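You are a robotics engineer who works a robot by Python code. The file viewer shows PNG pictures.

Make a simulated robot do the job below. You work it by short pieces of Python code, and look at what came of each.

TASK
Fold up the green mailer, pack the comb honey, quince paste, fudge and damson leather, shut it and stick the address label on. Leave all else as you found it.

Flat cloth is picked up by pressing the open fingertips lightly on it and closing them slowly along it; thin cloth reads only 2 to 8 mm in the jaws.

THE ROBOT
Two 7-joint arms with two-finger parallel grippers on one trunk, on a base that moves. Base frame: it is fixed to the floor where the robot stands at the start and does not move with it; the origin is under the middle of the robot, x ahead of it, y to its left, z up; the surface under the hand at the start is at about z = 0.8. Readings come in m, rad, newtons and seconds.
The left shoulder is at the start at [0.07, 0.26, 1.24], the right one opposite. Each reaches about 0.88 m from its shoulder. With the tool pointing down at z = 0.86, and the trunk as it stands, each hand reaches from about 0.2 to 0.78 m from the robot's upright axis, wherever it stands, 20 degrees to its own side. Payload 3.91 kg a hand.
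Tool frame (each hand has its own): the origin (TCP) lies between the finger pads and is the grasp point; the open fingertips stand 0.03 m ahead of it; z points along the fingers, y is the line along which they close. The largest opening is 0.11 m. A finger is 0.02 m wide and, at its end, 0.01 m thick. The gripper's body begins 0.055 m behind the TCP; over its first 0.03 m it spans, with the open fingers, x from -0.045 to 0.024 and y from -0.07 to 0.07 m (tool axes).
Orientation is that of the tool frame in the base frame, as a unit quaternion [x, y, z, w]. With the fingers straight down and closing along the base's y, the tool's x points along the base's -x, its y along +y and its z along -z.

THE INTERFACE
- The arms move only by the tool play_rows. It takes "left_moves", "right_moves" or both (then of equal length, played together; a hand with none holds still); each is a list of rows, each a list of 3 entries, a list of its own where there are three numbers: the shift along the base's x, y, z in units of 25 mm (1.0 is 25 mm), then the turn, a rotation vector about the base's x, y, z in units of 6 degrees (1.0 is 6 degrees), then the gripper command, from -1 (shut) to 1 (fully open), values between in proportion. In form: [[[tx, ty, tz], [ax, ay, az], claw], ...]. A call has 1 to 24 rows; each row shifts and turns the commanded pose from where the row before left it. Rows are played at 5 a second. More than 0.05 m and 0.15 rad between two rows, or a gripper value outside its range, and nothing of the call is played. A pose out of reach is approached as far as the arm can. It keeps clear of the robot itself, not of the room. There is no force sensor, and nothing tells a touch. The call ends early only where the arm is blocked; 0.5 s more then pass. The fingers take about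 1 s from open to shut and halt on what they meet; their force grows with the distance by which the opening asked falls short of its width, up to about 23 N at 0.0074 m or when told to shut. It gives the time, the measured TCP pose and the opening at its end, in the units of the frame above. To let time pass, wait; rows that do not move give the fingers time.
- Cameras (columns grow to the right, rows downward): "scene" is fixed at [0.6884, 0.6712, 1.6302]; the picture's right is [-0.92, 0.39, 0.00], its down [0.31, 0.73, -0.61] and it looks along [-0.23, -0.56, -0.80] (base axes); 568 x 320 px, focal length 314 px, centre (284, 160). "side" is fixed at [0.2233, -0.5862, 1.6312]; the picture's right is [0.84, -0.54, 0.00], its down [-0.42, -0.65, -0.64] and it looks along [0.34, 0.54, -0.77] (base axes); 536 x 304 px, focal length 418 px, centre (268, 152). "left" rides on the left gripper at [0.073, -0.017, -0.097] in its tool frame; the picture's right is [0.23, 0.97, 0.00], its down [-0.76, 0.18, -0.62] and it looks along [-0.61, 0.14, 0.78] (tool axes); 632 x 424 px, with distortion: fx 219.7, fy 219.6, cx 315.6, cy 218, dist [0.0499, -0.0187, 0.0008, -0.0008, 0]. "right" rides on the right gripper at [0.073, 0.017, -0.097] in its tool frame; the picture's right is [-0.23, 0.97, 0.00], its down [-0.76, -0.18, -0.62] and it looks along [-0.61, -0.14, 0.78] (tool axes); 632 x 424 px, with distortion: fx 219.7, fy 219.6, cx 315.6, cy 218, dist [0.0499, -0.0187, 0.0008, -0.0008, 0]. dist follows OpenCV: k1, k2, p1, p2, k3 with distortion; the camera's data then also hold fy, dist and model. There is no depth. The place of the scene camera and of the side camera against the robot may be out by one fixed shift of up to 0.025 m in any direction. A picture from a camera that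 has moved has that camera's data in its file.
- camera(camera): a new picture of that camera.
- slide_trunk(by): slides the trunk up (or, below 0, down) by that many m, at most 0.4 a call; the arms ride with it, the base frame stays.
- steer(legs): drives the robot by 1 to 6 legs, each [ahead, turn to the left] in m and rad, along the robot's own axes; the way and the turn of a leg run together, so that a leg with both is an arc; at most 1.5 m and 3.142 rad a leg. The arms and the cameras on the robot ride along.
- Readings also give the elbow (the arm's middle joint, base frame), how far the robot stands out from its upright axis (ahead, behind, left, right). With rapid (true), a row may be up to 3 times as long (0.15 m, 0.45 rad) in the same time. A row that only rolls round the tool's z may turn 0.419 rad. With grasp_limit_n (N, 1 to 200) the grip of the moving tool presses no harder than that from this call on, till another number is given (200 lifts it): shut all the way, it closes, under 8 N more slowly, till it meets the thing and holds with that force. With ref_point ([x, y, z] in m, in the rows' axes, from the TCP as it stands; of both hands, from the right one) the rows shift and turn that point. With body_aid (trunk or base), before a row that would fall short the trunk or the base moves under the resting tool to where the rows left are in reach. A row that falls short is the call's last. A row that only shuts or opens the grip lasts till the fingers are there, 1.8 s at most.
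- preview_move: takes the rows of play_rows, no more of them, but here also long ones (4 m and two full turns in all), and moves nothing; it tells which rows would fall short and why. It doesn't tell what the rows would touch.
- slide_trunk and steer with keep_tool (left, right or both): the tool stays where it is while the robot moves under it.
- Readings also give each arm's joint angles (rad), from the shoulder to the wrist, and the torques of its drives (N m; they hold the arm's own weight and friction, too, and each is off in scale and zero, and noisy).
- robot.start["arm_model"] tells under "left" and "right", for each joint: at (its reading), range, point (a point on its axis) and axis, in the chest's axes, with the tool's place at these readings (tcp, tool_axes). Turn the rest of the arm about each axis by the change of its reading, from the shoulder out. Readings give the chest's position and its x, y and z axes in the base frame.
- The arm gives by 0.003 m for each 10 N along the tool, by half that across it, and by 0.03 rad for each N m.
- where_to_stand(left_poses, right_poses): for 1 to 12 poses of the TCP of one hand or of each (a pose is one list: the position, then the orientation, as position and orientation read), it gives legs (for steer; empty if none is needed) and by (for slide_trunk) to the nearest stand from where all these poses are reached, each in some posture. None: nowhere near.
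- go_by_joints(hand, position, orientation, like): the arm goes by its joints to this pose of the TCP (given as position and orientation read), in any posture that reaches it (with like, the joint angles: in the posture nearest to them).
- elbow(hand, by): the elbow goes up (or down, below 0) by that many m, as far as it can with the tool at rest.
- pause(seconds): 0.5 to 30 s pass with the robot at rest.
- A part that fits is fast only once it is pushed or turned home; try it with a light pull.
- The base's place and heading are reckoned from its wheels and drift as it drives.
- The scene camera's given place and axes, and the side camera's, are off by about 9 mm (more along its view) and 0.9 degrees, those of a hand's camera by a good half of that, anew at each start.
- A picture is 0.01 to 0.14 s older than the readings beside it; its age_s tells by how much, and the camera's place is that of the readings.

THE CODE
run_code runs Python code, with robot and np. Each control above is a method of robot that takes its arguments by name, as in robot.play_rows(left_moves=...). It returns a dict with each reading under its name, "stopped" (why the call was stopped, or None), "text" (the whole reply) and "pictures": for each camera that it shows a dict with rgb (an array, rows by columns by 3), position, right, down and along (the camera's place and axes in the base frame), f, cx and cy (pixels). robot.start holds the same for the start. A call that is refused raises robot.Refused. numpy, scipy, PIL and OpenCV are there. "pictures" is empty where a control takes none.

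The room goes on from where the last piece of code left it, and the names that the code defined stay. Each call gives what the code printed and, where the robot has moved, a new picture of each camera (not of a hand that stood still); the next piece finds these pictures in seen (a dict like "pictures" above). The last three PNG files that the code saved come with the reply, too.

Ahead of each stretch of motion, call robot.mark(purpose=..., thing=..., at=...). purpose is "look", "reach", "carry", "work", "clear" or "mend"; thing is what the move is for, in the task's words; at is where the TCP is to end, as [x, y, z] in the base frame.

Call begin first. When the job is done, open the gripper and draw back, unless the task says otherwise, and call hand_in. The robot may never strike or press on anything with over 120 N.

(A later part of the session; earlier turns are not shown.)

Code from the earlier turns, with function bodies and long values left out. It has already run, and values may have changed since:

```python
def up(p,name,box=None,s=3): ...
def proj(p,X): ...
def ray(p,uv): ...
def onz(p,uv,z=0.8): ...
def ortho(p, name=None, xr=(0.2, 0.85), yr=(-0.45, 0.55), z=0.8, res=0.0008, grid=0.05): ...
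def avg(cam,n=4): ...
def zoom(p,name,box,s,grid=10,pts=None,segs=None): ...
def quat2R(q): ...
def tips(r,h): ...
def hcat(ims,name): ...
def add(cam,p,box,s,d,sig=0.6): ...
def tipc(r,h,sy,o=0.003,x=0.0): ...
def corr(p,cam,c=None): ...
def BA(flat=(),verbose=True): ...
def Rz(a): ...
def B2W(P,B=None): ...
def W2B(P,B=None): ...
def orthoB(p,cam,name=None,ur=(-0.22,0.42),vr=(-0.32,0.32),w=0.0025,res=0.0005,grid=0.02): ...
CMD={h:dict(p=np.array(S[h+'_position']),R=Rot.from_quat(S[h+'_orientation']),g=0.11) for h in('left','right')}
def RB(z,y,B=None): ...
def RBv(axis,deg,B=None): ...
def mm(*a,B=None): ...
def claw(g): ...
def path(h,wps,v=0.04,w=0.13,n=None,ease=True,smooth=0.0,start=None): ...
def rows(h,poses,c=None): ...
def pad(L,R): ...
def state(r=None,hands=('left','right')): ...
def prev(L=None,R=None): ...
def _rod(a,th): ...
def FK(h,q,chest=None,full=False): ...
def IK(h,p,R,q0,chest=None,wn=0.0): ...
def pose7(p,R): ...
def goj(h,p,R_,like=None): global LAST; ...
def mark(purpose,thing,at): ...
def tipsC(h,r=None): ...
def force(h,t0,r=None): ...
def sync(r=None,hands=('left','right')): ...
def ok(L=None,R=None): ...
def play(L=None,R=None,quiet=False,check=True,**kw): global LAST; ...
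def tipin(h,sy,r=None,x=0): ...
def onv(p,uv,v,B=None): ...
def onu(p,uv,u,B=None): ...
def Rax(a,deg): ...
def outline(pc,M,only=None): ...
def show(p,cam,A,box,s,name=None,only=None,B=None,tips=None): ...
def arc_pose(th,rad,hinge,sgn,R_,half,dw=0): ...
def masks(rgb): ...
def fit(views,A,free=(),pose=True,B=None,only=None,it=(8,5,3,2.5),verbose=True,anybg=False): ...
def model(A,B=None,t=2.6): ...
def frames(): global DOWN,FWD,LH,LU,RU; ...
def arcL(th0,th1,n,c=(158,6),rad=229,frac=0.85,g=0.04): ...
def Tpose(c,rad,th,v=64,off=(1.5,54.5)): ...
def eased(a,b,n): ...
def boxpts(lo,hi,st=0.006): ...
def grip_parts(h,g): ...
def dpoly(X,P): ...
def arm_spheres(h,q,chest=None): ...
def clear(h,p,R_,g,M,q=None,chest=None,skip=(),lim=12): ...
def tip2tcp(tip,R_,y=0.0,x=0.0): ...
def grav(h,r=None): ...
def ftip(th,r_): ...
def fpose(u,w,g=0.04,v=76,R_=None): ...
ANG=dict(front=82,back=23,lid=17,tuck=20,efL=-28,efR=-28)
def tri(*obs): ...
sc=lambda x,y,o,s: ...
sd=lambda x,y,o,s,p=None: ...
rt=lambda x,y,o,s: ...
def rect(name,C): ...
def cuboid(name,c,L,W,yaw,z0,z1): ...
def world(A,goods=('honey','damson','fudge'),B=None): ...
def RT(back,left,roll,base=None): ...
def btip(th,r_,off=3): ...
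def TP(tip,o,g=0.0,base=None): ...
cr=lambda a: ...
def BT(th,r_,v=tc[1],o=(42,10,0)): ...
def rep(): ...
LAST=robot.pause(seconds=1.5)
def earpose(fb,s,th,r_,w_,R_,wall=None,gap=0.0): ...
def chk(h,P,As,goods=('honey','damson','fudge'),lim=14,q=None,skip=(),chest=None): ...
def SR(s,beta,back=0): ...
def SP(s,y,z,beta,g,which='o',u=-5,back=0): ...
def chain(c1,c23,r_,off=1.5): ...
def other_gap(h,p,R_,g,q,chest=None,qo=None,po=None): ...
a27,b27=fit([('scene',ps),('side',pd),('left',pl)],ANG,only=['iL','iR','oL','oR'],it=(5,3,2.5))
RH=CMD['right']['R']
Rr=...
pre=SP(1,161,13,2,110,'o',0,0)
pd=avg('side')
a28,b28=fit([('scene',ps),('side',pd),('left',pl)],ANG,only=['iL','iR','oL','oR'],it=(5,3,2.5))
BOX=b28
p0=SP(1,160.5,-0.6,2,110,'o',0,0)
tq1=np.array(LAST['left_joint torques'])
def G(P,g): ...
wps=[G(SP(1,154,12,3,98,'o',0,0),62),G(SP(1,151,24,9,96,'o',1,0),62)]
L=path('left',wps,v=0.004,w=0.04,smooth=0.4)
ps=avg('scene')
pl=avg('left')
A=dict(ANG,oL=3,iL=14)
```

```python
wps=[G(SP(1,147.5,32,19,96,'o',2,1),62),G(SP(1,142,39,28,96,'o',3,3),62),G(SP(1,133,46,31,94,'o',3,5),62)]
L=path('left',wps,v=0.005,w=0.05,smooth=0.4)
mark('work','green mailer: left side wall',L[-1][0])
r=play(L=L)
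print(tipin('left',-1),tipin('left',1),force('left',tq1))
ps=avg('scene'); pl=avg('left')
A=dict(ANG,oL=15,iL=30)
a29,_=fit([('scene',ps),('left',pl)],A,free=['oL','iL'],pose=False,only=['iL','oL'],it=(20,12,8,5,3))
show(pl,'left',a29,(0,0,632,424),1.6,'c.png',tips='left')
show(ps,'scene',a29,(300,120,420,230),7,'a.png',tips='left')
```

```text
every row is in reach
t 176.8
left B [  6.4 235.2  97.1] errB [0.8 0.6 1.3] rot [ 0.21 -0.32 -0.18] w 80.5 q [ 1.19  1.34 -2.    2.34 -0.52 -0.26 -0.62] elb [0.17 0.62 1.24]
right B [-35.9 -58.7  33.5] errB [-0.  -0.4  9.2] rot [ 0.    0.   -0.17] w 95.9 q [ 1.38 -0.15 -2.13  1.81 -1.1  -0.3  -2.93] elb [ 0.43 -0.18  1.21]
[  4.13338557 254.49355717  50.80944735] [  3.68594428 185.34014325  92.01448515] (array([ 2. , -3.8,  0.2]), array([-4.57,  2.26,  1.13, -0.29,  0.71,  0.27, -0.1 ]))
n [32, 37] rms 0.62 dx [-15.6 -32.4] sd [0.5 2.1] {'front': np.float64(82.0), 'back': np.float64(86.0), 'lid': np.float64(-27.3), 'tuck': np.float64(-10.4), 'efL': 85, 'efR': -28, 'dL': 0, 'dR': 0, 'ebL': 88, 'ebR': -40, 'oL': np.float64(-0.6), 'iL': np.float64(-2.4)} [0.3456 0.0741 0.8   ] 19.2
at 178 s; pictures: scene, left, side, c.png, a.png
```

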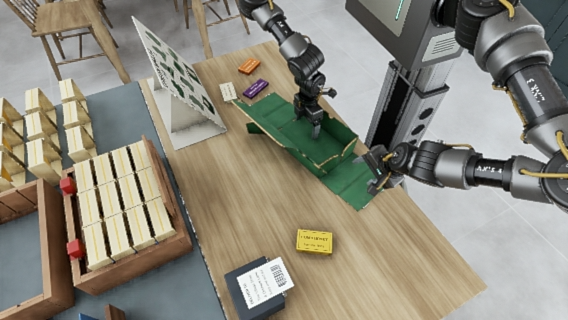

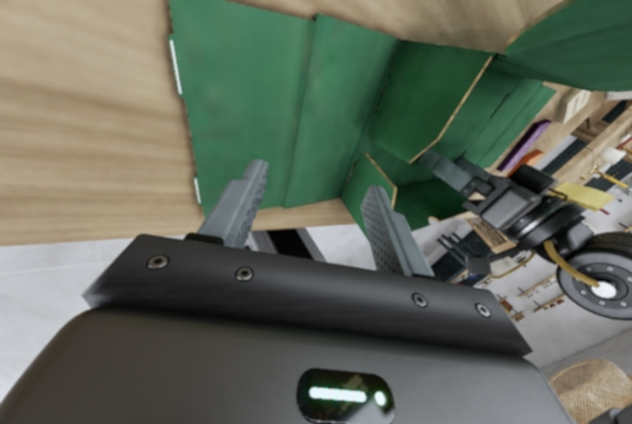

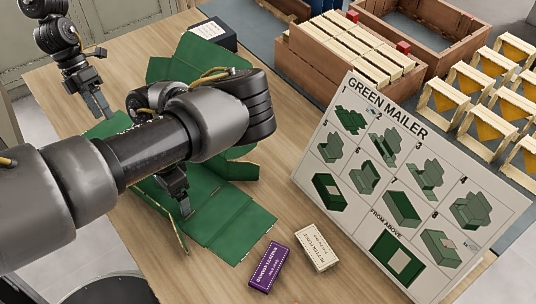

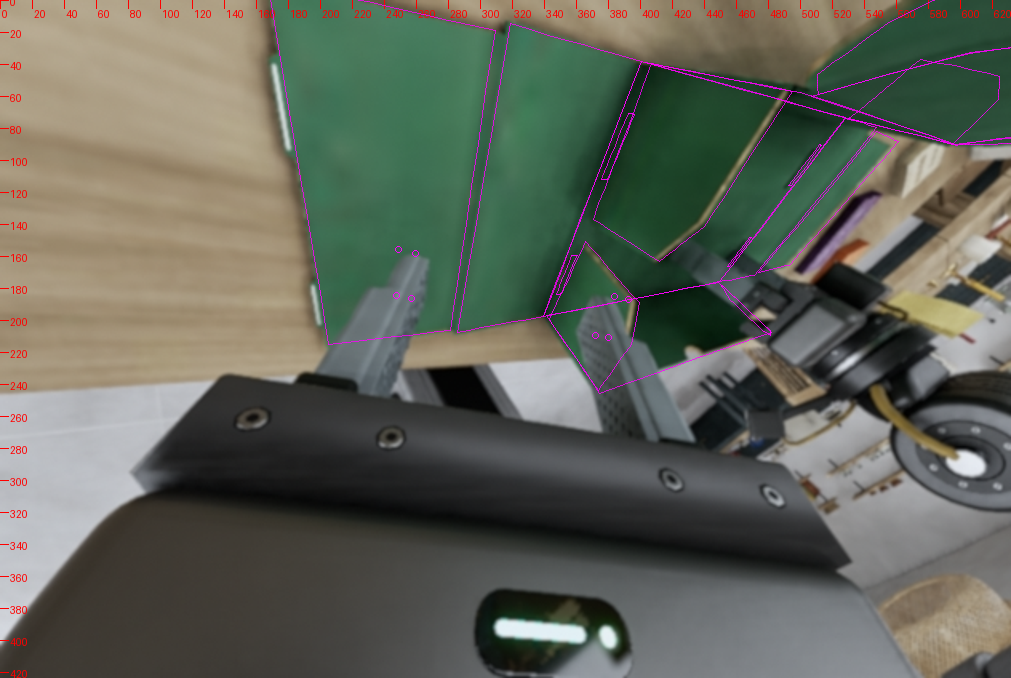

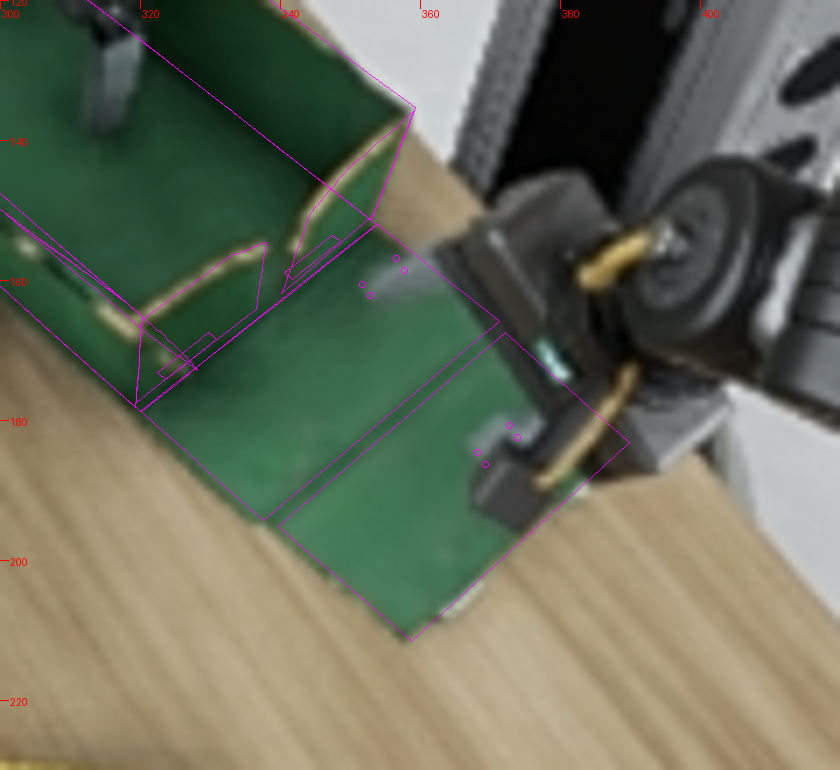

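```python
p0=SP(1,160.3,-0.6,2.5,110,'o',0,0)
L=path('left',[SP(1,158,22,10,106,'o',0,0),SP(1,160.3,8,2.5,110,'o',0,0),p0],v=0.02,w=0.11,smooth=0.4)
mark('mend','green mailer: left side wall',p0[0])
r=play(L=L+[L[-1]],quiet=True,grasp_limit_n=200); print(tipin('left',-1),tipin('left',1)); tq1=np.array(LAST['left_joint torques'])
r=play(L=[(p0[0],p0[1],0.054)],grasp_limit_n=8,quiet=True)
print(LAST['time'],LAST['left_gripper_width'],tipin('left',-1),tipin('left',1),force('left',tq1))
g1=LAST['left_gripper_width']
assert 0.080<g1<0.106
P0=p0[0]
r=play(L=[(P0-[0,0,0.0025],p0[1],0.054),(P0-[0,0,0.005],p0[1],0.054)],quiet=True)
print(LAST['time'],LAST['left_gripper_width'],tipin('left',-1),tipin('left',1),force('left',tq1))
ev=Rz(BOX['a'])[:,1]
L=[(P0+[0,0,0.078*np.sin(t)]-ev*0.85*0.078*(1-np.cos(t)),p0[1],0.054) for t in np.radians(eased(0,53,12))]
mark('work','green mailer: left side wall',L[-1][0])
r=play(L=L)
print(tipin('left',-1),tipin('left',1),force('left',tq1))
pl=robot.camera(camera='left')['pictures']['left']; ps=robot.camera(camera='scene')['pictures']['scene']
A=dict(ANG,oL=0,iL=62)
show(pl,'left',A,(0,0,632,424),1.6,'c.png',tips='left')
show(ps,'scene',A,(300,120,420,230),7,'a.png',tips='left')
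```

```text
every row is in reach
[  0.93907103 286.57828466   0.39526444] [  0.76694847 176.65301137   4.44553181]
every row is in reach
185.0 0.0938 [ -1.66369714 283.3011443   -0.82959951] [ -2.17899232 189.54096298   1.85421681] (array([ 0.6, 10.9, -2.4]), array([ 1.97, -3.52,  3.68,  1.73,  2.99, -0.24,  0.04]))
every row is in reach
186.2 0.0938 [ -1.62584871 283.25780323  -0.8536676 ] [ -2.14397675 189.49334881   1.67588366] (array([-0. , 12.3, 12.6]), array([-0.75, -3.63,  2.82, -0.92,  3.57, -0.13,  0.01]))
every row is in reach
t 191.4
left B [ -0.3 210.   97.1] errB [-0.3  3.3  3. ] rot [ 1.58  0.04 -0.2 ] w 72.6 q [ 1.45  0.68 -2.17  2.5  -1.18 -0.6   0.48] elb [0.37 0.48 1.24]
right B [-35.9 -58.8  33.5] errB [-0.1 -0.5  9.2] rot [-0.03 -0.11 -0.17] w 95.9 q [ 1.38 -0.15 -2.13  1.81 -1.1  -0.3  -2.93] elb [ 0.43 -0.18  1.21]
[ -0.22301857 245.83992558  66.51895354] [ -0.4769406  173.24979633  67.68885047] (array([-2.5, 12.2,  8.1]), array([ 1.58, -3.92,  2.61, -2.37,  2.4 , -1.14, -0.02]))
at 193 s; pictures: scene, left, side, c.png, a.png
```

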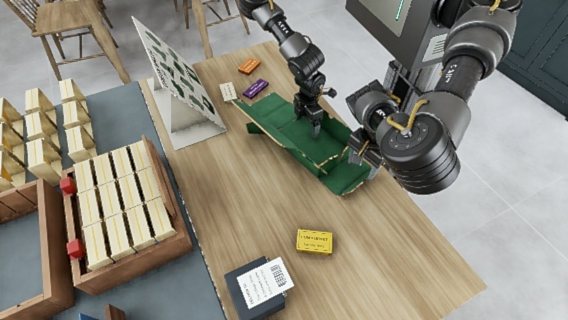

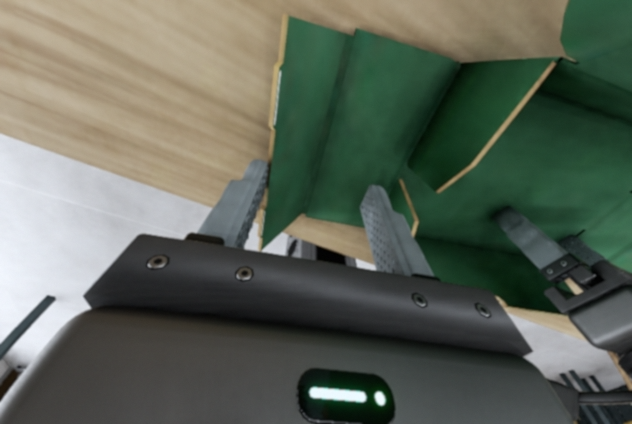

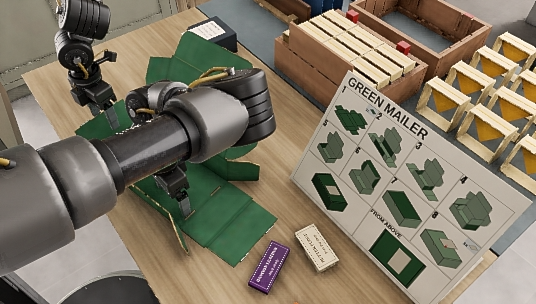

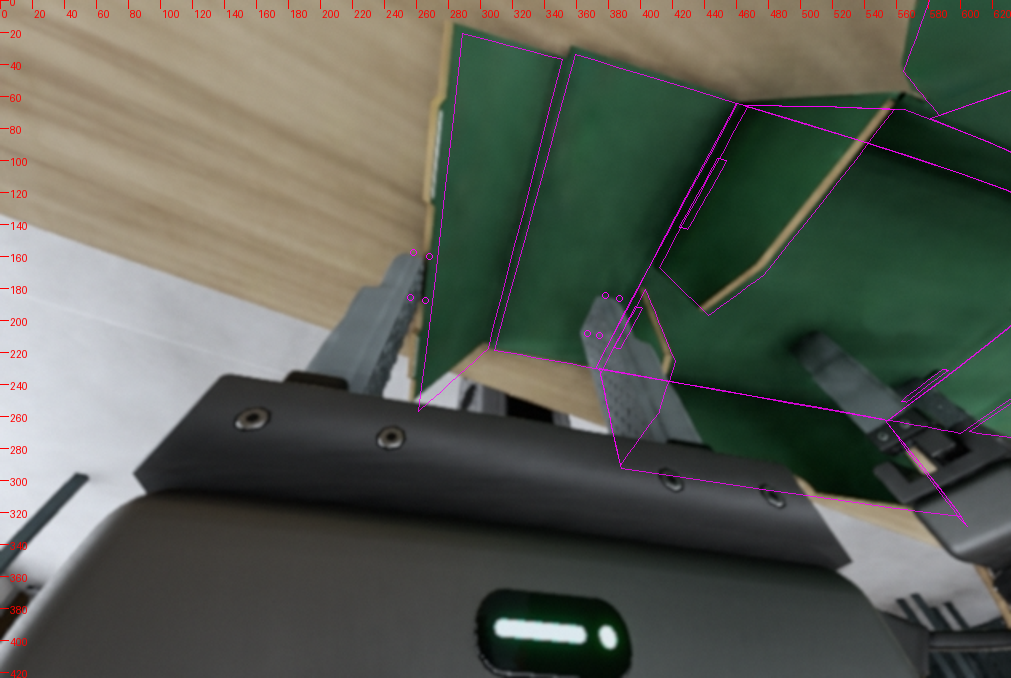

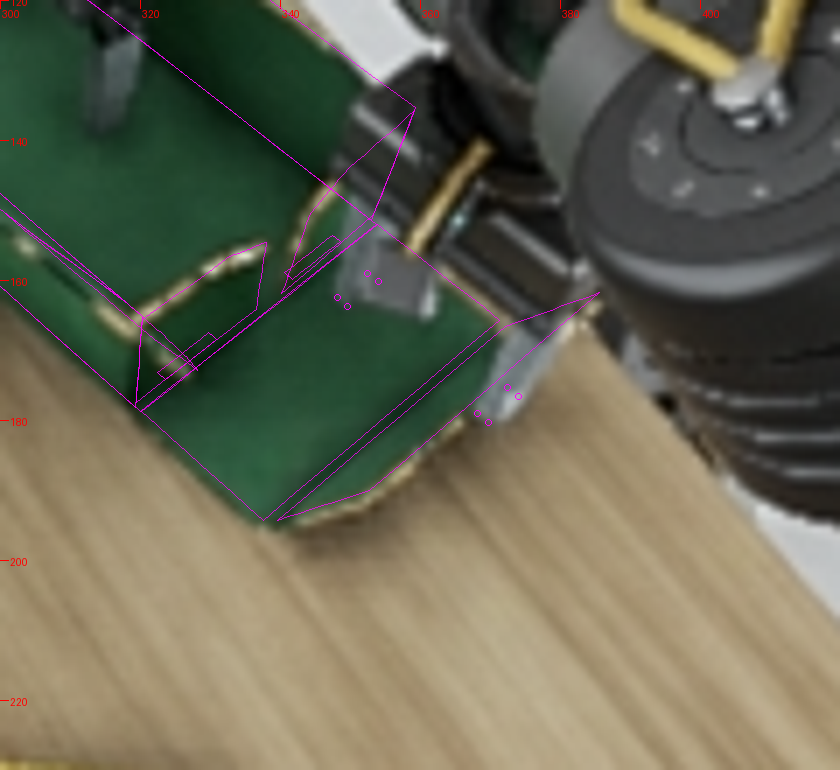

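```python
pl=avg('left',4); ps=avg('scene',4); pd=avg('side',4)
a30,b30=fit([('scene',ps),('side',pd),('left',pl)],dict(ANG,oL=0,iL=60),free=['iL'],only=['iL','iR','oL','oR'],it=(6,4,3),anybg=True)
zoom(pl,'a.png',(215,130,315,240),9)
zoom(pd,'b.png',(60,60,160,150),9)
print(LAST['chest position'])
```

```text
n [89, 85, 52] rms 0.97 dx [ 0.7  0.  -0.1  5.5] sd [0.2 0.4 0.  0.3] {'front': np.float64(82.0), 'back': np.float64(86.0), 'lid': np.float64(-27.3), 'tuck': np.float64(-10.4), 'efL': 85, 'efR': -28, 'dL': 0, 'dR': 0, 'ebL': 88, 'ebR': -40, 'oL': 0, 'iL': np.float64(65.5)} [0.3463 0.0743 0.8   ] 19.14
[-0.0025, -0.0008, 1.293]
at 194 s; pictures: a.png, b.png
```

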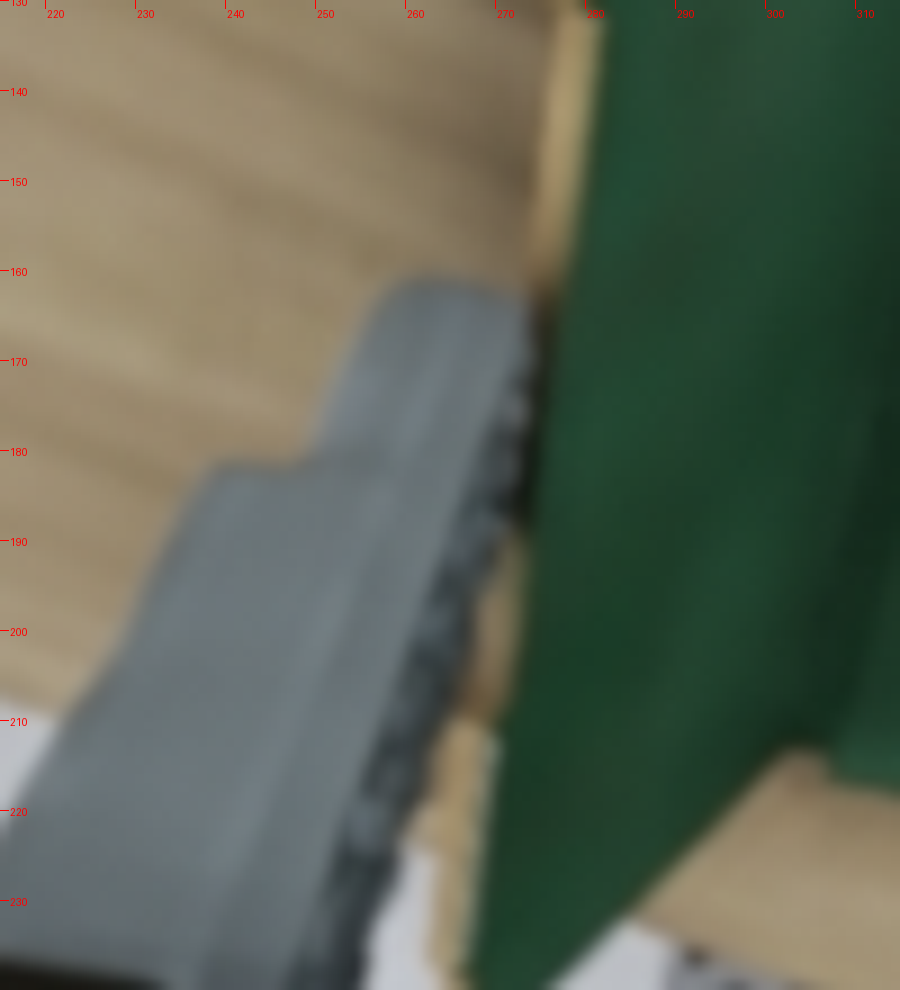

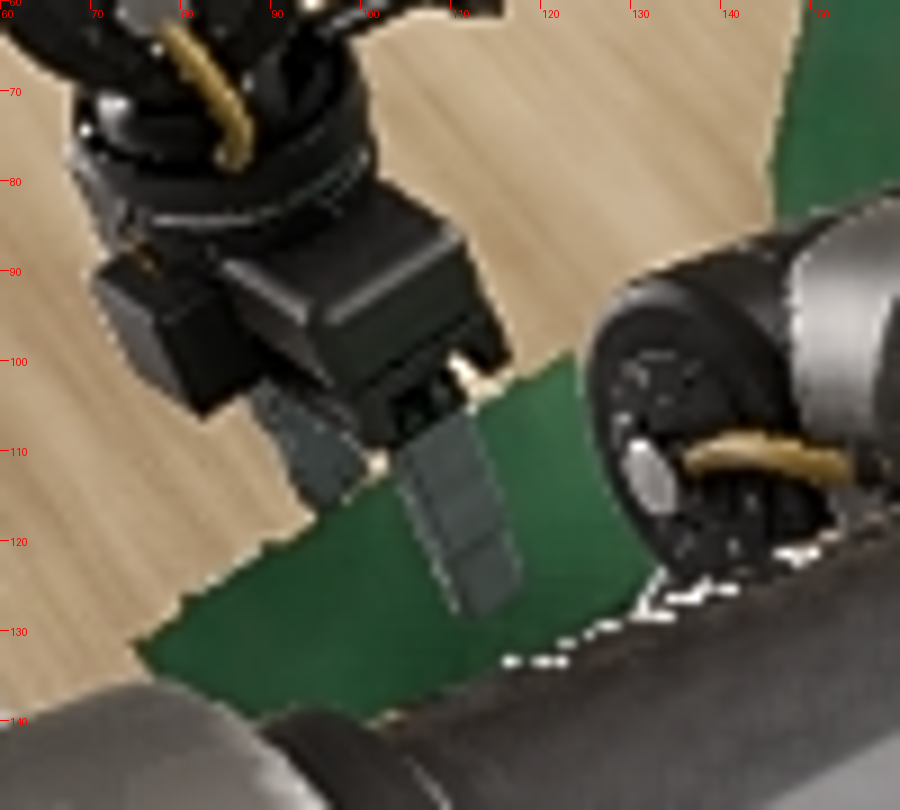

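```python
g1=LAST['left_gripper_width']
tc=W2B(CMD['left']['p']+CMD['left']['R'].apply([0,-g1/2,0.03]))*1000; print(tc)
y1,z1=tc[1]-126.5,tc[2]
L=path('left',[G(SP(1,y1-1.5,z1-0.5,16,g1*1000,'o',0,0),54)],n=7)
mark('work','green mailer: left side wall',L[-1][0])
r=play(L=L+[L[-1]]*2)
print(tipin('left',-1),tipin('left',1),force('left',tq1))
pl=robot.camera(camera='left')['pictures']['left']; ps=robot.camera(camera='scene')['pictures']['scene']
A=dict(ANG,oL=0,iL=70)
show(pl,'left',A,(100,0,500,300),2.5,'c.png',tips='left')
show(ps,'scene',A,(300,120,420,230),7,'a.png',tips='left')
```

```text
[ -0.         241.71813429  62.50925233]
every row is in reach
t 196.5
left B [ -0.3 218.4 106.3] errB [-0.3  4.8  5.4] rot [ 1.29 -0.26 -0.49] w 54.9 q [ 1.34  1.05 -2.03  2.51 -0.93 -0.61 -0.04] elb [0.27 0.58 1.23]
right B [-35.9 -58.8  33.5] errB [-0.1 -0.5  9.2] rot [-0.06 -0.22 -0.28] w 95.9 q [ 1.38 -0.15 -2.13  1.81 -1.1  -0.3  -2.93] elb [ 0.43 -0.18  1.21]
[  0.04245242 237.3073311   70.31346237] [ -0.47379263 184.20916495  84.25362887] (array([-1.6, 11.3, 19. ]), array([-2.57, -2.34,  0.78, -2.96,  2.05, -0.19,  0.02]))
at 197 s; pictures: scene, left, side, c.png, a.png
```

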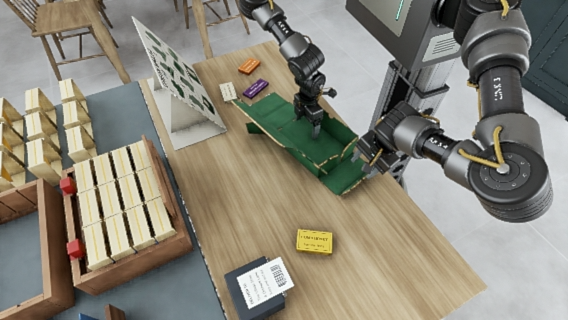

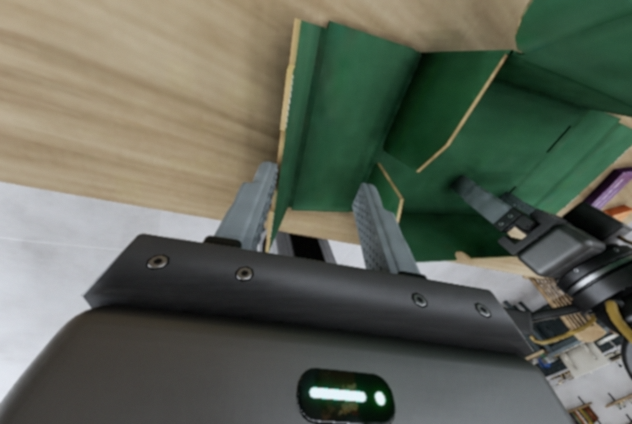

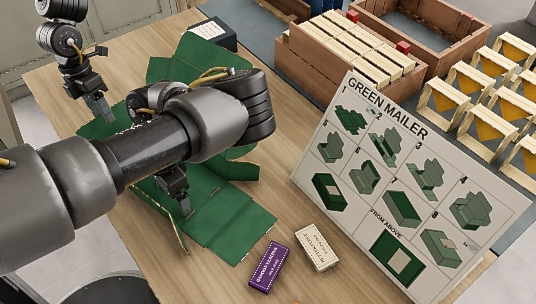

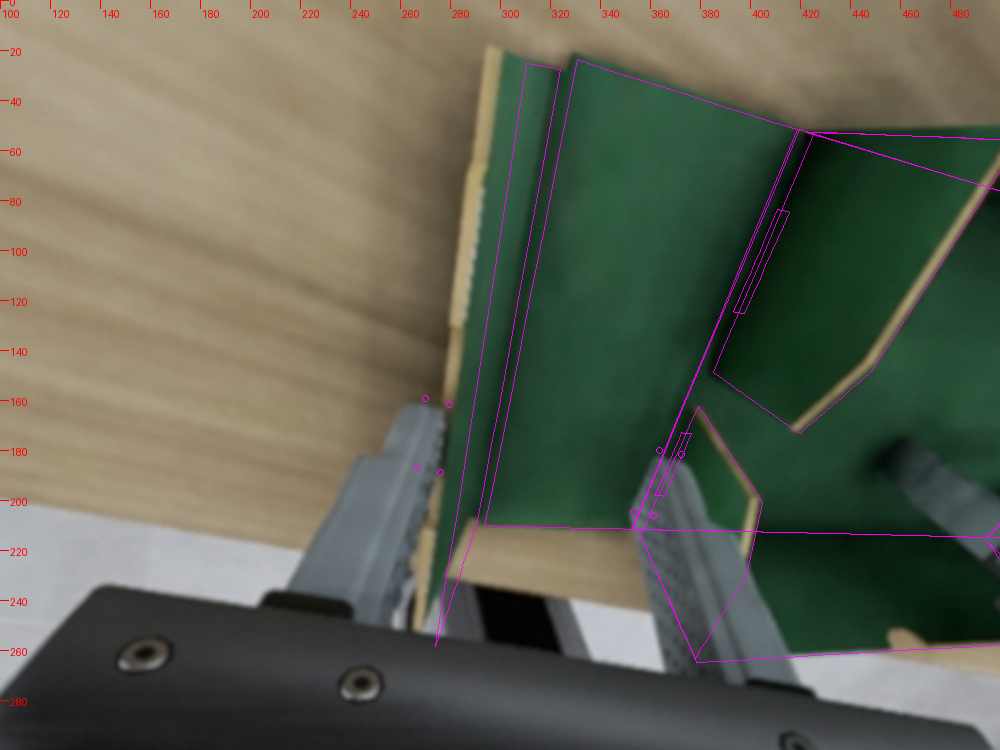

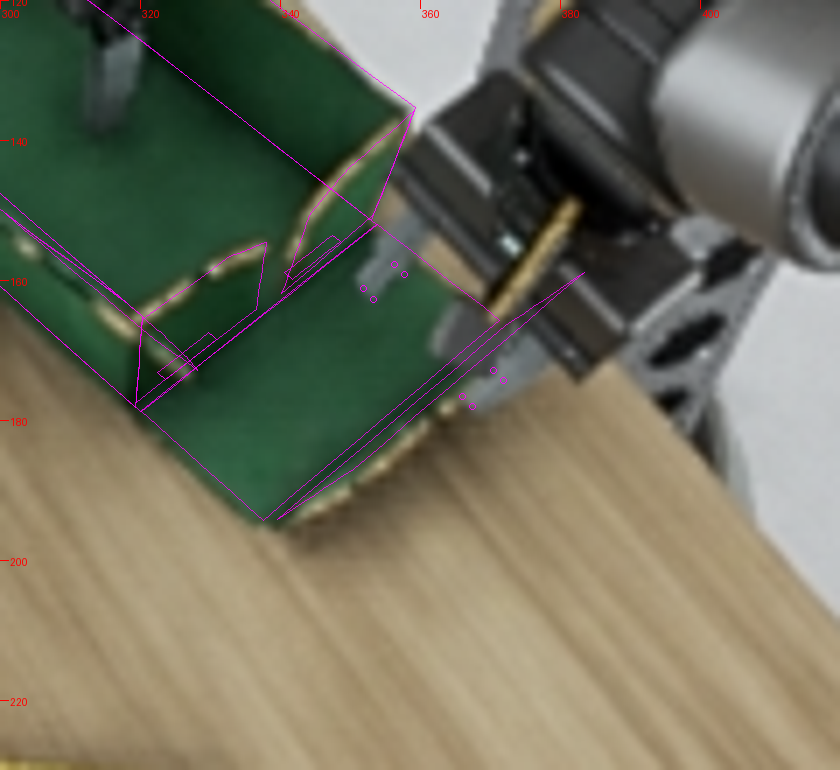

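```python
def ch2(c1,c23,r_,off=1.0):
    a=np.radians(c1); b=np.radians(c1+c23/2); p=np.radians(c1+c23)
    P=np.array([0,1.5])+75.5*np.array([np.cos(a),np.sin(a)])+6*np.array([np.cos(b),np.sin(b)])
    return P+r_*np.array([np.cos(p),np.sin(p)])+off*np.array([np.sin(p),-np.cos(p)])
wps=[SP(1,*ch2(0,ps_,67),b,54,'o',0,0) for ps_,b in [(74,21),(82,26),(90,31),(100,36),(110,40),(120,43)]]
chk('left',wps,[dict(ANG,iL=x) for x in(74,82,90,100,110,120)],skip=[('f-','iL')],lim=20)
L=path('left',wps,v=0.007,w=0.06,smooth=0.4); print(len(L))
mark('work','green mailer: left side wall',L[-1][0])
r=play(L=L+[L[-1]])
print(tipin('left',-1),ch2(0,120,67)+[126.5,0],force('left',tq1))
pl=robot.camera(camera='left')['pictures']['left']; ps=robot.camera(camera='scene')['pictures']['scene']
A=dict(ANG,oL=0,iL=120)
show(pl,'left',A,(100,0,500,300),2.5,'c.png',tips='left')
show(ps,'scene',A,(300,120,420,230),7,'a.png',tips='left')
```

```text
0 [  0. 201.  79.] [ 1.3   1.16 -2.04  2.49 -0.73 -0.57 -0.26] 0.2 []
1 [  0. 193.  83.] [ 1.21  1.22 -1.97  2.47 -0.63 -0.52 -0.39] 0.2 []
2 [  0. 184.  87.] [ 1.11  1.28 -1.89  2.45 -0.53 -0.47 -0.52] 0.2 []
3 [ -0. 173.  88.] [ 0.98  1.3  -1.8   2.43 -0.43 -0.4  -0.62] 0.1 []
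4 [  0. 163.  87.] [ 0.86  1.31 -1.71  2.4  -0.35 -0.35 -0.7 ] 0.1 []
5 [ -0. 153.  84.] [ 0.75  1.29 -1.62  2.37 -0.31 -0.32 -0.75] 0.1 []
10
every row is in reach
t 199.3
left B [ -1.4 171.9 106.2] errB [-1.4 -1.2  0.6] rot [-0.02 -0.49 -0.33] w 56.1 q [ 0.97  1.27 -1.92  2.38 -0.21 -0.33 -0.76] elb [0.18 0.61 1.2 ]
right B [-35.9 -58.8  33.5] errB [-0.1 -0.5  9.2] rot [ 0.    0.   -0.17] w 95.9 q [ 1.38 -0.15 -2.12  1.81 -1.1  -0.3  -2.93] elb [ 0.43 -0.18  1.21]
[ -1.0905268  171.91283547  65.13079979] [172.3660254   65.21985448] (array([ 2.5, -5.6, -6.4]), array([-2.64,  2.14,  1.12,  1.53,  1.22,  0.43,  0.07]))
at 199 s; pictures: scene, left, side, c.png, a.png
```

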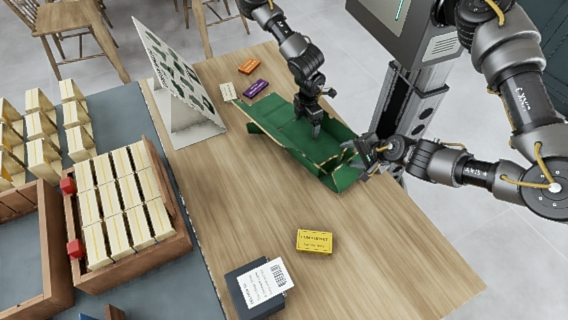

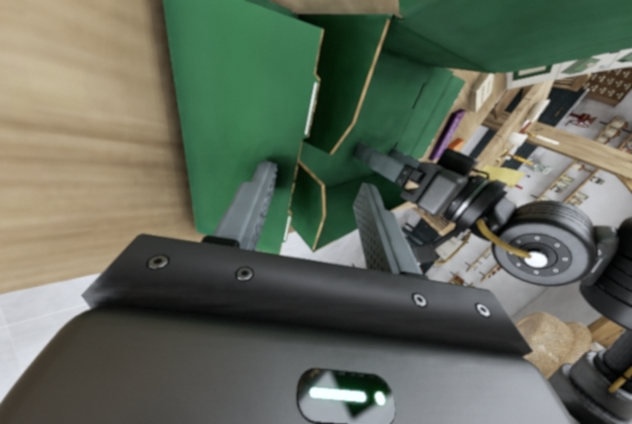

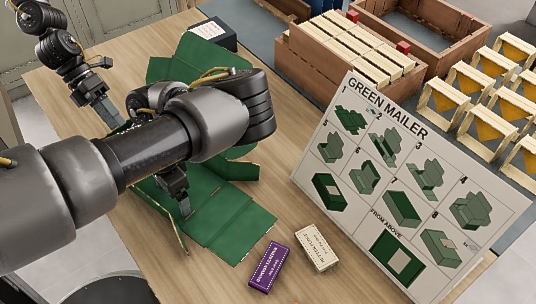

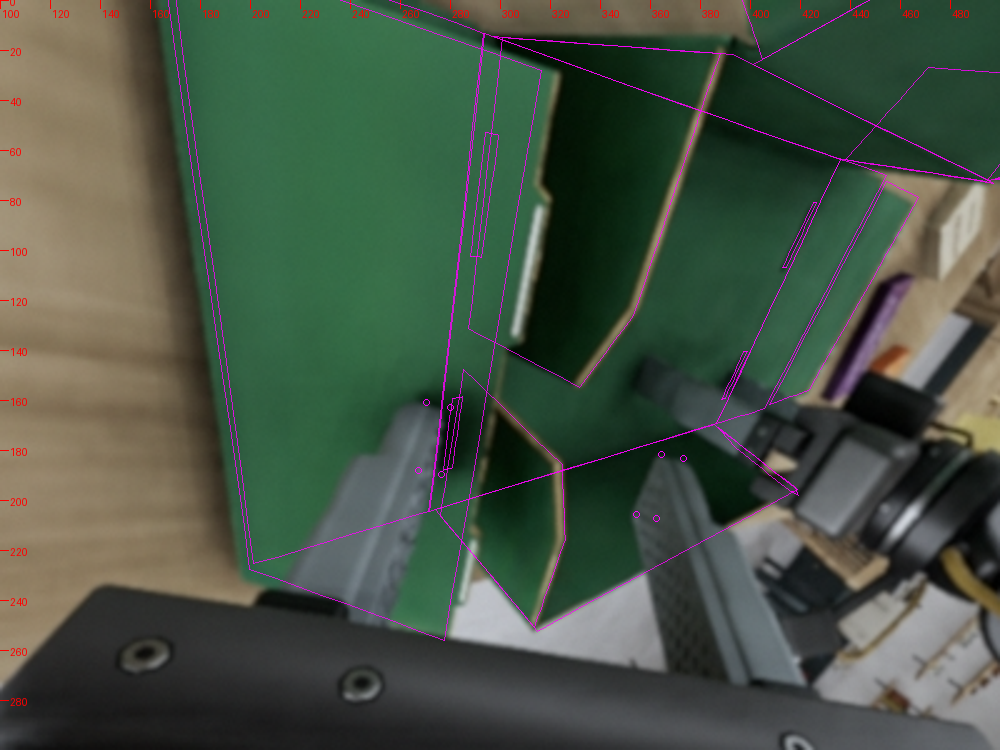

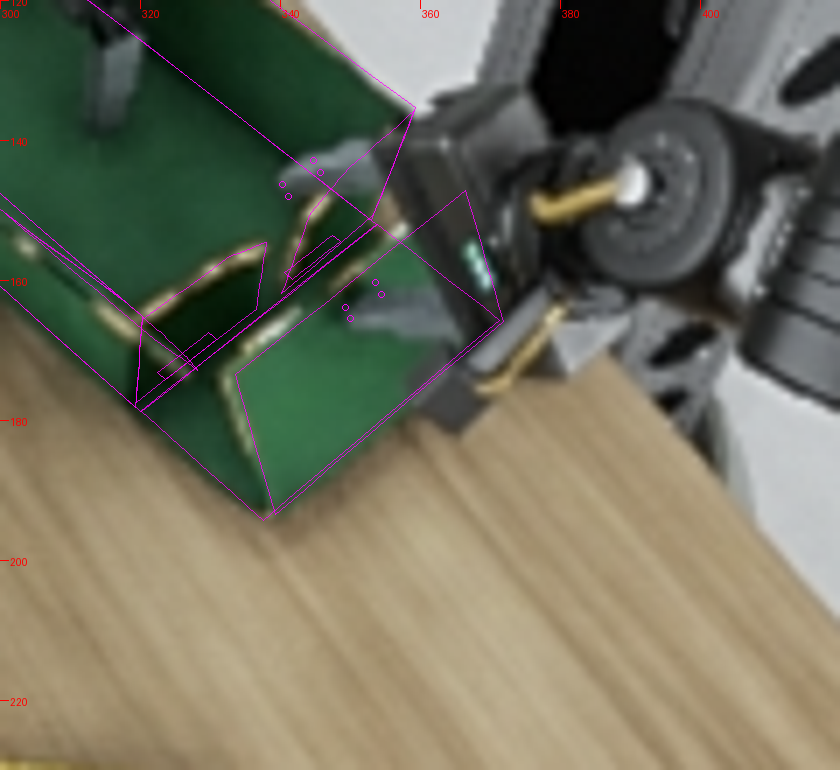

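```python
S2=[(2,119,55,1.2,43,0),(3,117,42,1.2,43,0),(15,110,42,1.2,43,2),(30,104,42,1.5,42,4),(45,99,42,2,40,6),(60,96,42,2.7,38,7)]
wps=[SP(1,*ch2(c1,c23,r_,o),b,54,'o',0,bk) for c1,c23,r_,o,b,bk in S2]
q=chk('left',wps,[dict(ANG,oL=s[0],iL=s[1]) for s in S2],skip=[('f-','iL')],lim=20)
S3=[(60,96,42,2.7,38,7,0),(60,96,42,3,12,11,0),(60,96,42,3,12,11,58),(75,90,42,2.5,12,12,58),(88,86,42,2,12,12,52),(88,110,45,1.5,6,8,52),(88,135,50,1.5,0,2,46),(89,155,58,1.5,0,0,34),(90,166,63,1.5,0,0,25)]
for c1,c23,r_,o,b,bk,g in S3:
    p,R_,g=SP(1,*ch2(c1,c23,r_,o),b,g,'i',0,bk); q,e,m,el=IK('left',p,R_,q)
    print(c1,c23,q.round(2),round(e*1000,1),'gap',other_gap('left',p,R_,g,q),clear('left',p,R_,g,world(dict(ANG,oL=c1,iL=c23)),q,None,skip=[('f+','iL')],lim=16))
L=path('left',wps,v=0.009,w=0.06,smooth=0.5); print(len(L))
mark('work','green mailer: left side wall',L[-1][0])
r=play(L=L)
print(tipin('left',-1),ch2(60,96,42,2.7)+[126.5,0])
pl=avg('left',2); ps=avg('scene',2)
A=dict(ANG,oL=60,iL=96)
show(pl,'left',A,(100,0,500,300),2.5,'c.png',tips='left')
show(ps,'scene',A,(300,120,420,230),7,'a.png',tips='left')
```

```text
0 [ -0. 158.  76.] [ 0.67  1.29 -1.56  2.35 -0.31 -0.31 -0.78] 0.1 []
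1 [ -0. 165.  66.] [ 0.54  1.3  -1.44  2.32 -0.32 -0.28 -0.82] 0.1 []
2 [  0. 159.  80.] [ 0.71  1.3  -1.56  2.35 -0.36 -0.26 -0.74] 0.1 []
3 [  0. 145.  95.] [ 0.91  1.26 -1.69  2.38 -0.42 -0.28 -0.63] 0.1 []
4 [  0. 126. 105.] [ 1.07  1.18 -1.79  2.4  -0.5  -0.3  -0.49] 0.1 []
5 [  0. 104. 109.] [ 1.17  1.08 -1.84  2.41 -0.55 -0.35 -0.35] 0.1 [(18, 'f-', 'efL'), (19, 'f-', 'ebL')]
60 96 [ 1.04  1.15 -1.75  2.37 -0.55 -0.31 -0.46] 0.1 gap 117 [(0, 'f-', 'iL')]
60 96 [ 1.5   0.71 -2.05  2.37 -0.95 -0.29  0.25] 0.1 gap 74 [(0, 'f-', 'iL')]
60 96 [ 1.47  0.81 -2.06  2.39 -0.95 -0.3   0.16] 0.1 gap 102 []
75 90 [ 1.47  0.74 -2.04  2.36 -0.95 -0.27  0.21] 0.1 gap 81 [(14, 'f-', 'oL')]
88 86 [ 1.46  0.67 -2.03  2.32 -0.95 -0.28  0.25] 0.1 gap 62 [(5, 'f-', 'oL'), (10, 'f-', 'efL'), (10, 'f-', 'iL'), (11, 'f-', 'ebL'), (13, 'cam', 'dL')]
88 110 [ 1.48  0.52 -2.1   2.3  -1.01 -0.35  0.41] 0.1 gap 49 [(4, 'f-', 'oL'), (5, 'f-', 'efL'), (7, 'f-', 'ebL'), (10, 'f-', 'iL')]
88 135 [ 1.48  0.35 -2.19  2.28 -1.08 -0.45  0.61] 0.1 gap 33 [(3, 'f-', 'efL'), (3, 'f-', 'oL'), (6, 'f-', 'ebL'), (8, 'f-', 'iL')]
89 155 [ 1.42  0.34 -2.2   2.26 -1.1  -0.53  0.6 ] 0.1 gap 28 [(0, 'f-', 'efL'), (1, 'f-', 'oL'), (4, 'f-', 'ebL'), (8, 'f-', 'iL')]
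90 166 [ 1.39  0.36 -2.19  2.24 -1.1  -0.55  0.56] 0.0 gap 30 [(0, 'f-', 'efL'), (2, 'f-', 'oL'), (3, 'f-', 'ebL'), (9, 'f-', 'iL'), (14, 'f+', 'base'), (15, 'f-', 'base'), (16, 'cam', 'dL'), (16, 'cam', 'lid')]
13
every row is in reach
t 202.2
left B [  4.7 121.7 132.3] errB [ 1.  -0.5  0.1] rot [-0.08 -0.43  0.05] w 53.9 q [ 1.2   1.08 -1.9   2.4  -0.52 -0.36 -0.37] elb [0.26 0.58 1.21]
right B [-35.9 -58.8  33.5] errB [-0.1 -0.5  9.2] rot [ 0.    0.   -0.17] w 95.9 q [ 1.38 -0.15 -2.13  1.81 -1.1  -0.3  -2.93] elb [ 0.43 -0.17  1.21]
[  1.32853625 124.51048374  92.21387994] [125.12517775  92.14076883]
at 202 s; pictures: scene, left, side, c.png, a.png
```

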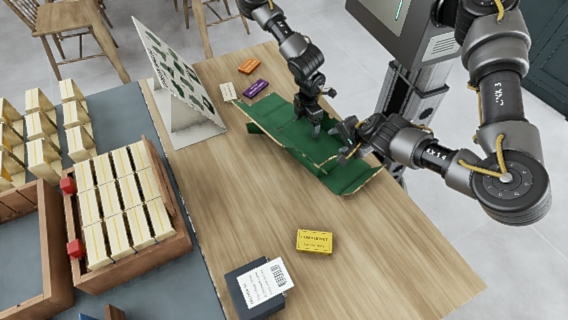

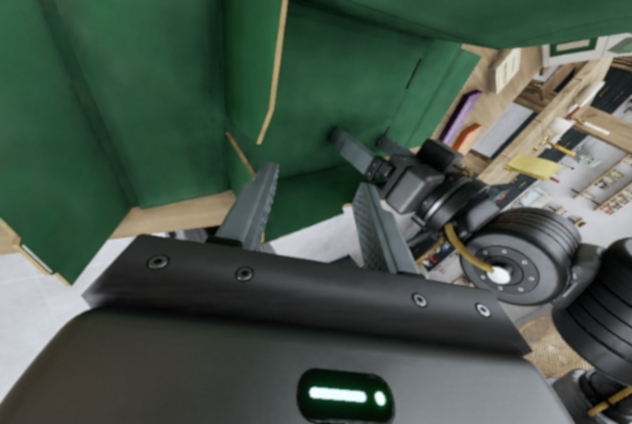

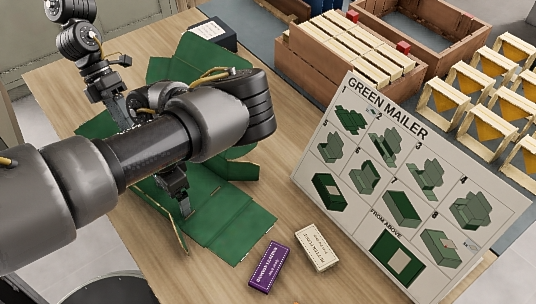

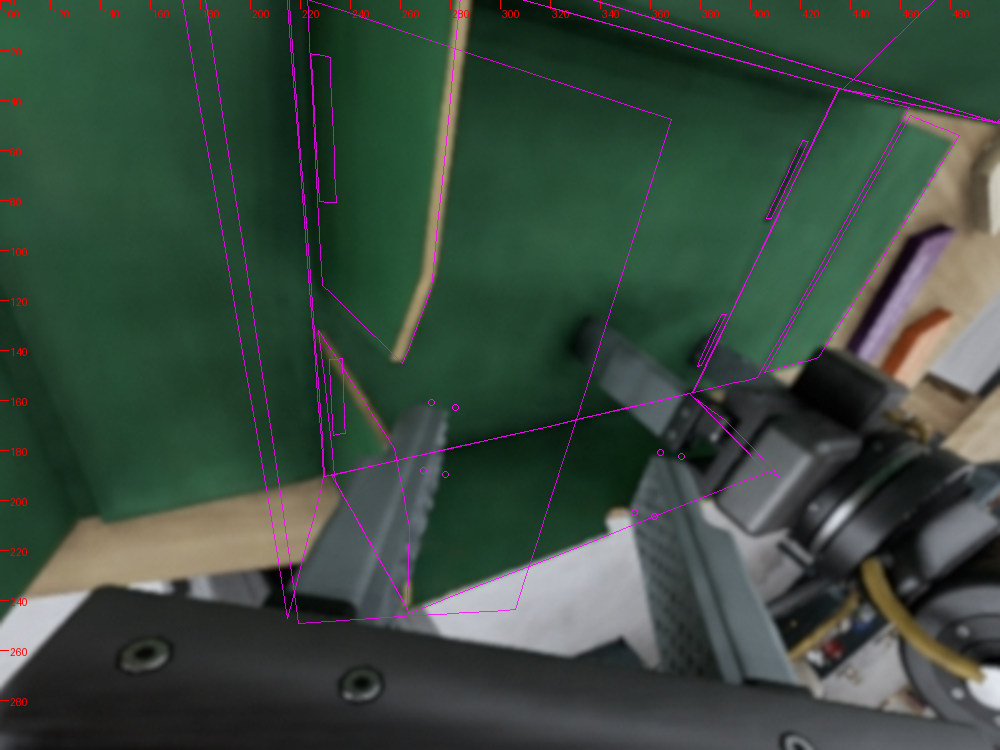

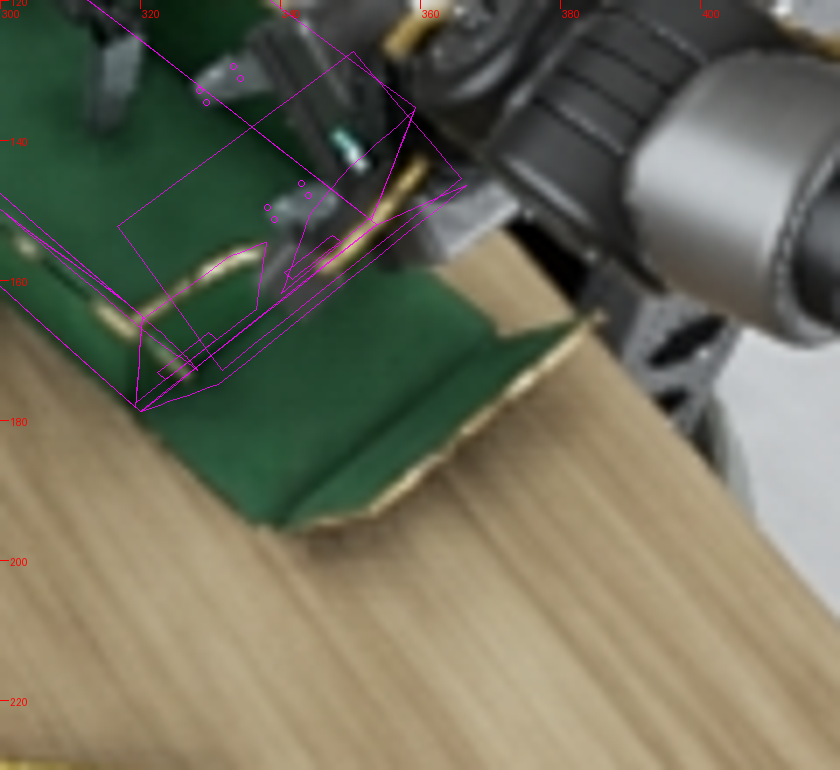

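```python
pd=avg('side',3)
a31,b31=fit([('scene',ps),('side',pd),('left',pl)],dict(ANG,oL=1,iL=52),free=['oL','iL'],only=['iL','iR','oL','oR'],it=(8,5,3))
show(ps,'scene',a31,(300,120,420,230),7,'a.png',B=b31)
show(pd,'side',a31,(50,60,170,170),7,'b.png',B=b31)
def SC(s,y,z,beta,g,u=0,back=0):
    R_=SR(s,beta,back); return (tip2tcp(mm(u,s*(126.5+y),z),R_),R_,g/1000)
def seqchk(h,items,q=None,skip=(),lim=14,chest=None,goods=('honey','damson','fudge')):
    q=LAST[h+'_joint angles'] if q is None else q
    for (p,R_,g),upd in items:
        q,e,m,el=IK(h,p,R_,q,chest)
        print((W2B(p+R_.apply([0,0,.03]))*1000).round(),round(g*1000),q.round(2),round(e*1000,1),'gap',other_gap(h,p,R_,g,q,chest),clear(h,p,R_,g,world(dict(ANG,**upd),goods),q,chest,skip=skip,lim=lim))
    return q
BK=9; c0=52
it=[(SC(1,70,112,38,40,0,BK),dict(oL=0,iL=c0)),(SC(1,*ch2(0,c0,88,0),38,36,0,BK),dict(oL=0,iL=c0)),(SC(1,*ch2(0,c0,40,0),38,24,0,BK),dict(oL=0,iL=c0)),(SC(1,*ch2(0,c0,10,0),38,13,0,BK),dict(oL=0,iL=c0))]
for c1,c23 in[(20,40),(45,26),(70,12),(86,2)]: it.append((SC(1,*ch2(c1,c23,10,0),90-c1-c23,3,0,BK),dict(oL=c1,iL=c23)))
for y,z,b,g,c1,c23,bk in[(7.5,79,3,20,86,15,BK),(7,70,12,45,86,42,8),(6.5,68,32,95,86,52,6),(6,68,60,110,86,52,4),(6,68,60,75,86,52,4),(5,68,45,56,87,59,5),(3.5,68,25,52,88,80,6),(2.5,65,10,53,89,100,6),(2.5,50,2,46,89,130,2),(2.5,30,0,35,89,152,0),(2.5,16,0,25,89,166,0)]:
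    it.append((SP(1,y,z,b,g,'o',0,bk),dict(oL=c1,iL=c23)))
q=seqchk('left',it)
```

```text
n [88, 74, 40] rms 0.75 dx [ 0.8  1.2 -0.4 -4.  11.4] sd [0.3 0.4 0.1 0.4 0.6] {'front': np.float64(82.0), 'back': np.float64(86.0), 'lid': np.float64(-27.3), 'tuck': np.float64(-10.4), 'efL': 85, 'efR': -28, 'dL': 0, 'dR': 0, 'ebL': 88, 'ebR': -40, 'oL': np.float64(-3.0), 'iL': np.float64(63.4)} [0.346  0.0754 0.8   ] 18.8
[  0. 196. 112.] 40 [ 1.03  1.39 -1.69  2.37 -0.6  -0.08 -0.59] 0.1 gap 173 []
[  0. 262.  73.] 36 [ 0.16  1.48 -0.92  2.22 -0.6   0.07 -0.84] 0.0 gap 238 []
[ -0. 232.  36.] 24 [ 0.24  1.34 -1.02  2.15 -0.62 -0.02 -0.86] 0.0 gap 216 [(11, 'f+', 'iL'), (13, 'f-', 'iL')]
[  0. 214.  12.] 13 [ 0.31  1.26 -1.11  2.1  -0.61 -0.06 -0.87] 0.0 gap 202 [(2, 'f-', 'table'), (6, 'f+', 'iL'), (7, 'f-', 'iL'), (13, 'f+', 'oL')]
[ -0. 207.  40.] 3 [ 0.78  1.26 -1.54  2.24 -0.68 -0.22 -0.63] 0.0 gap 194 [(1, 'f+', 'iL'), (2, 'f-', 'iL'), (13, 'f+', 'oL'), (14, 'f-', 'oL')]
[ -0. 186.  69.] 3 [ 1.28  1.07 -1.94  2.38 -0.86 -0.35 -0.18] 0.1 gap 150 [(1, 'f+', 'iL'), (2, 'f-', 'iL'), (13, 'f+', 'oL'), (14, 'f-', 'oL')]
[  0. 155.  88.] 3 [ 1.52  0.72 -2.11  2.41 -0.99 -0.34  0.29] 0.1 gap 98 [(1, 'f+', 'iL'), (2, 'f-', 'iL'), (13, 'f+', 'oL'), (14, 'f-', 'oL')]
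[ -0. 132.  93.] 3 [ 1.59  0.53 -2.14  2.37 -1.03 -0.26  0.48] 0.1 gap 64 [(1, 'f+', 'iL'), (2, 'f-', 'iL'), (13, 'f+', 'oL'), (13, 'f-', 'oL')]
[ -0. 124.  80.] 20 [ 1.54  0.53 -2.13  2.33 -1.03 -0.29  0.45] 0.1 gap 60 [(0, 'f+', 'iL'), (2, 'f-', 'oL'), (3, 'f-', 'iL'), (3, 'body', 'iL'), (11, 'f-', 'efL'), (13, 'f-', 'ebL')]
[  0. 111.  75.] 45 [ 1.44  0.66 -2.05  2.35 -0.96 -0.4   0.28] 0.1 gap 66 [(0, 'f+', 'iL'), (2, 'f-', 'oL'), (6, 'f-', 'efL'), (6, 'f-', 'iL'), (8, 'f-', 'ebL')]
[-0. 93. 93.] 95 [ 1.22  0.96 -1.88  2.4  -0.65 -0.45 -0.2 ] 0.1 gap 46 [(1, 'f-', 'oL'), (6, 'f-', 'efL'), (7, 'f-', 'ebL'), (10, 'f+', 'iL'), (11, 'f-', 'iL')]
[ -0. 105. 116.] 110 [ 0.34  1.23 -1.15  2.29 -0.29 -0.03 -0.84] 0.1 gap 77 [(1, 'f-', 'oL'), (5, 'f-', 'efL'), (6, 'f-', 'ebL')]
[ -0. 114. 100.] 75 [-0.    1.14 -0.7   2.25 -0.49  0.01 -0.89] 0.0 gap 90 [(1, 'f-', 'oL'), (5, 'f-', 'efL'), (6, 'f-', 'ebL'), (13, 'f+', 'iL')]
[ -0. 112.  88.] 56 [ 0.79  1.18 -1.57  2.33 -0.43 -0.27 -0.64] 0.1 gap 86 [(0, 'f+', 'iL'), (1, 'f-', 'oL'), (5, 'f-', 'efL'), (5, 'f-', 'ebL'), (14, 'f-', 'iL')]
[ -0. 106.  79.] 52 [ 1.28  0.89 -1.93  2.39 -0.77 -0.48 -0.06] 0.1 gap 76 [(0, 'f+', 'iL'), (1, 'f-', 'oL'), (4, 'f-', 'ebL'), (4, 'f-', 'efL'), (10, 'f-', 'iL')]
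[  0. 103.  70.] 53 [ 1.46  0.57 -2.08  2.35 -0.98 -0.44  0.37] 0.1 gap 54 [(0, 'f+', 'iL'), (1, 'f-', 'oL'), (3, 'f-', 'ebL'), (4, 'f-', 'efL'), (9, 'f-', 'iL')]
[  0. 106.  51.] 46 [ 1.48  0.38 -2.17  2.31 -1.07 -0.47  0.58] 0.1 gap 40 [(1, 'f-', 'efL'), (2, 'f-', 'oL'), (2, 'f+', 'iL'), (3, 'f-', 'ebL'), (8, 'f-', 'iL')]
[ -0. 111.  30.] 35 [ 1.43  0.34 -2.2   2.27 -1.1  -0.52  0.6 ] 0.1 gap 30 [(0, 'f+', 'iL'), (0, 'f-', 'efL'), (1, 'f-', 'oL'), (3, 'f-', 'ebL'), (7, 'f-', 'iL')]
[ -0. 116.  16.] 25 [ 1.38  0.37 -2.19  2.23 -1.1  -0.55  0.55] 0.0 gap 32 [(0, 'f-', 'efL'), (1, 'f+', 'iL'), (1, 'f-', 'oL'), (3, 'f-', 'ebL'), (7, 'f-', 'iL'), (13, 'f+', 'base'), (14, 'f-', 'base')]
at 202 s; pictures: a.png, b.png
```

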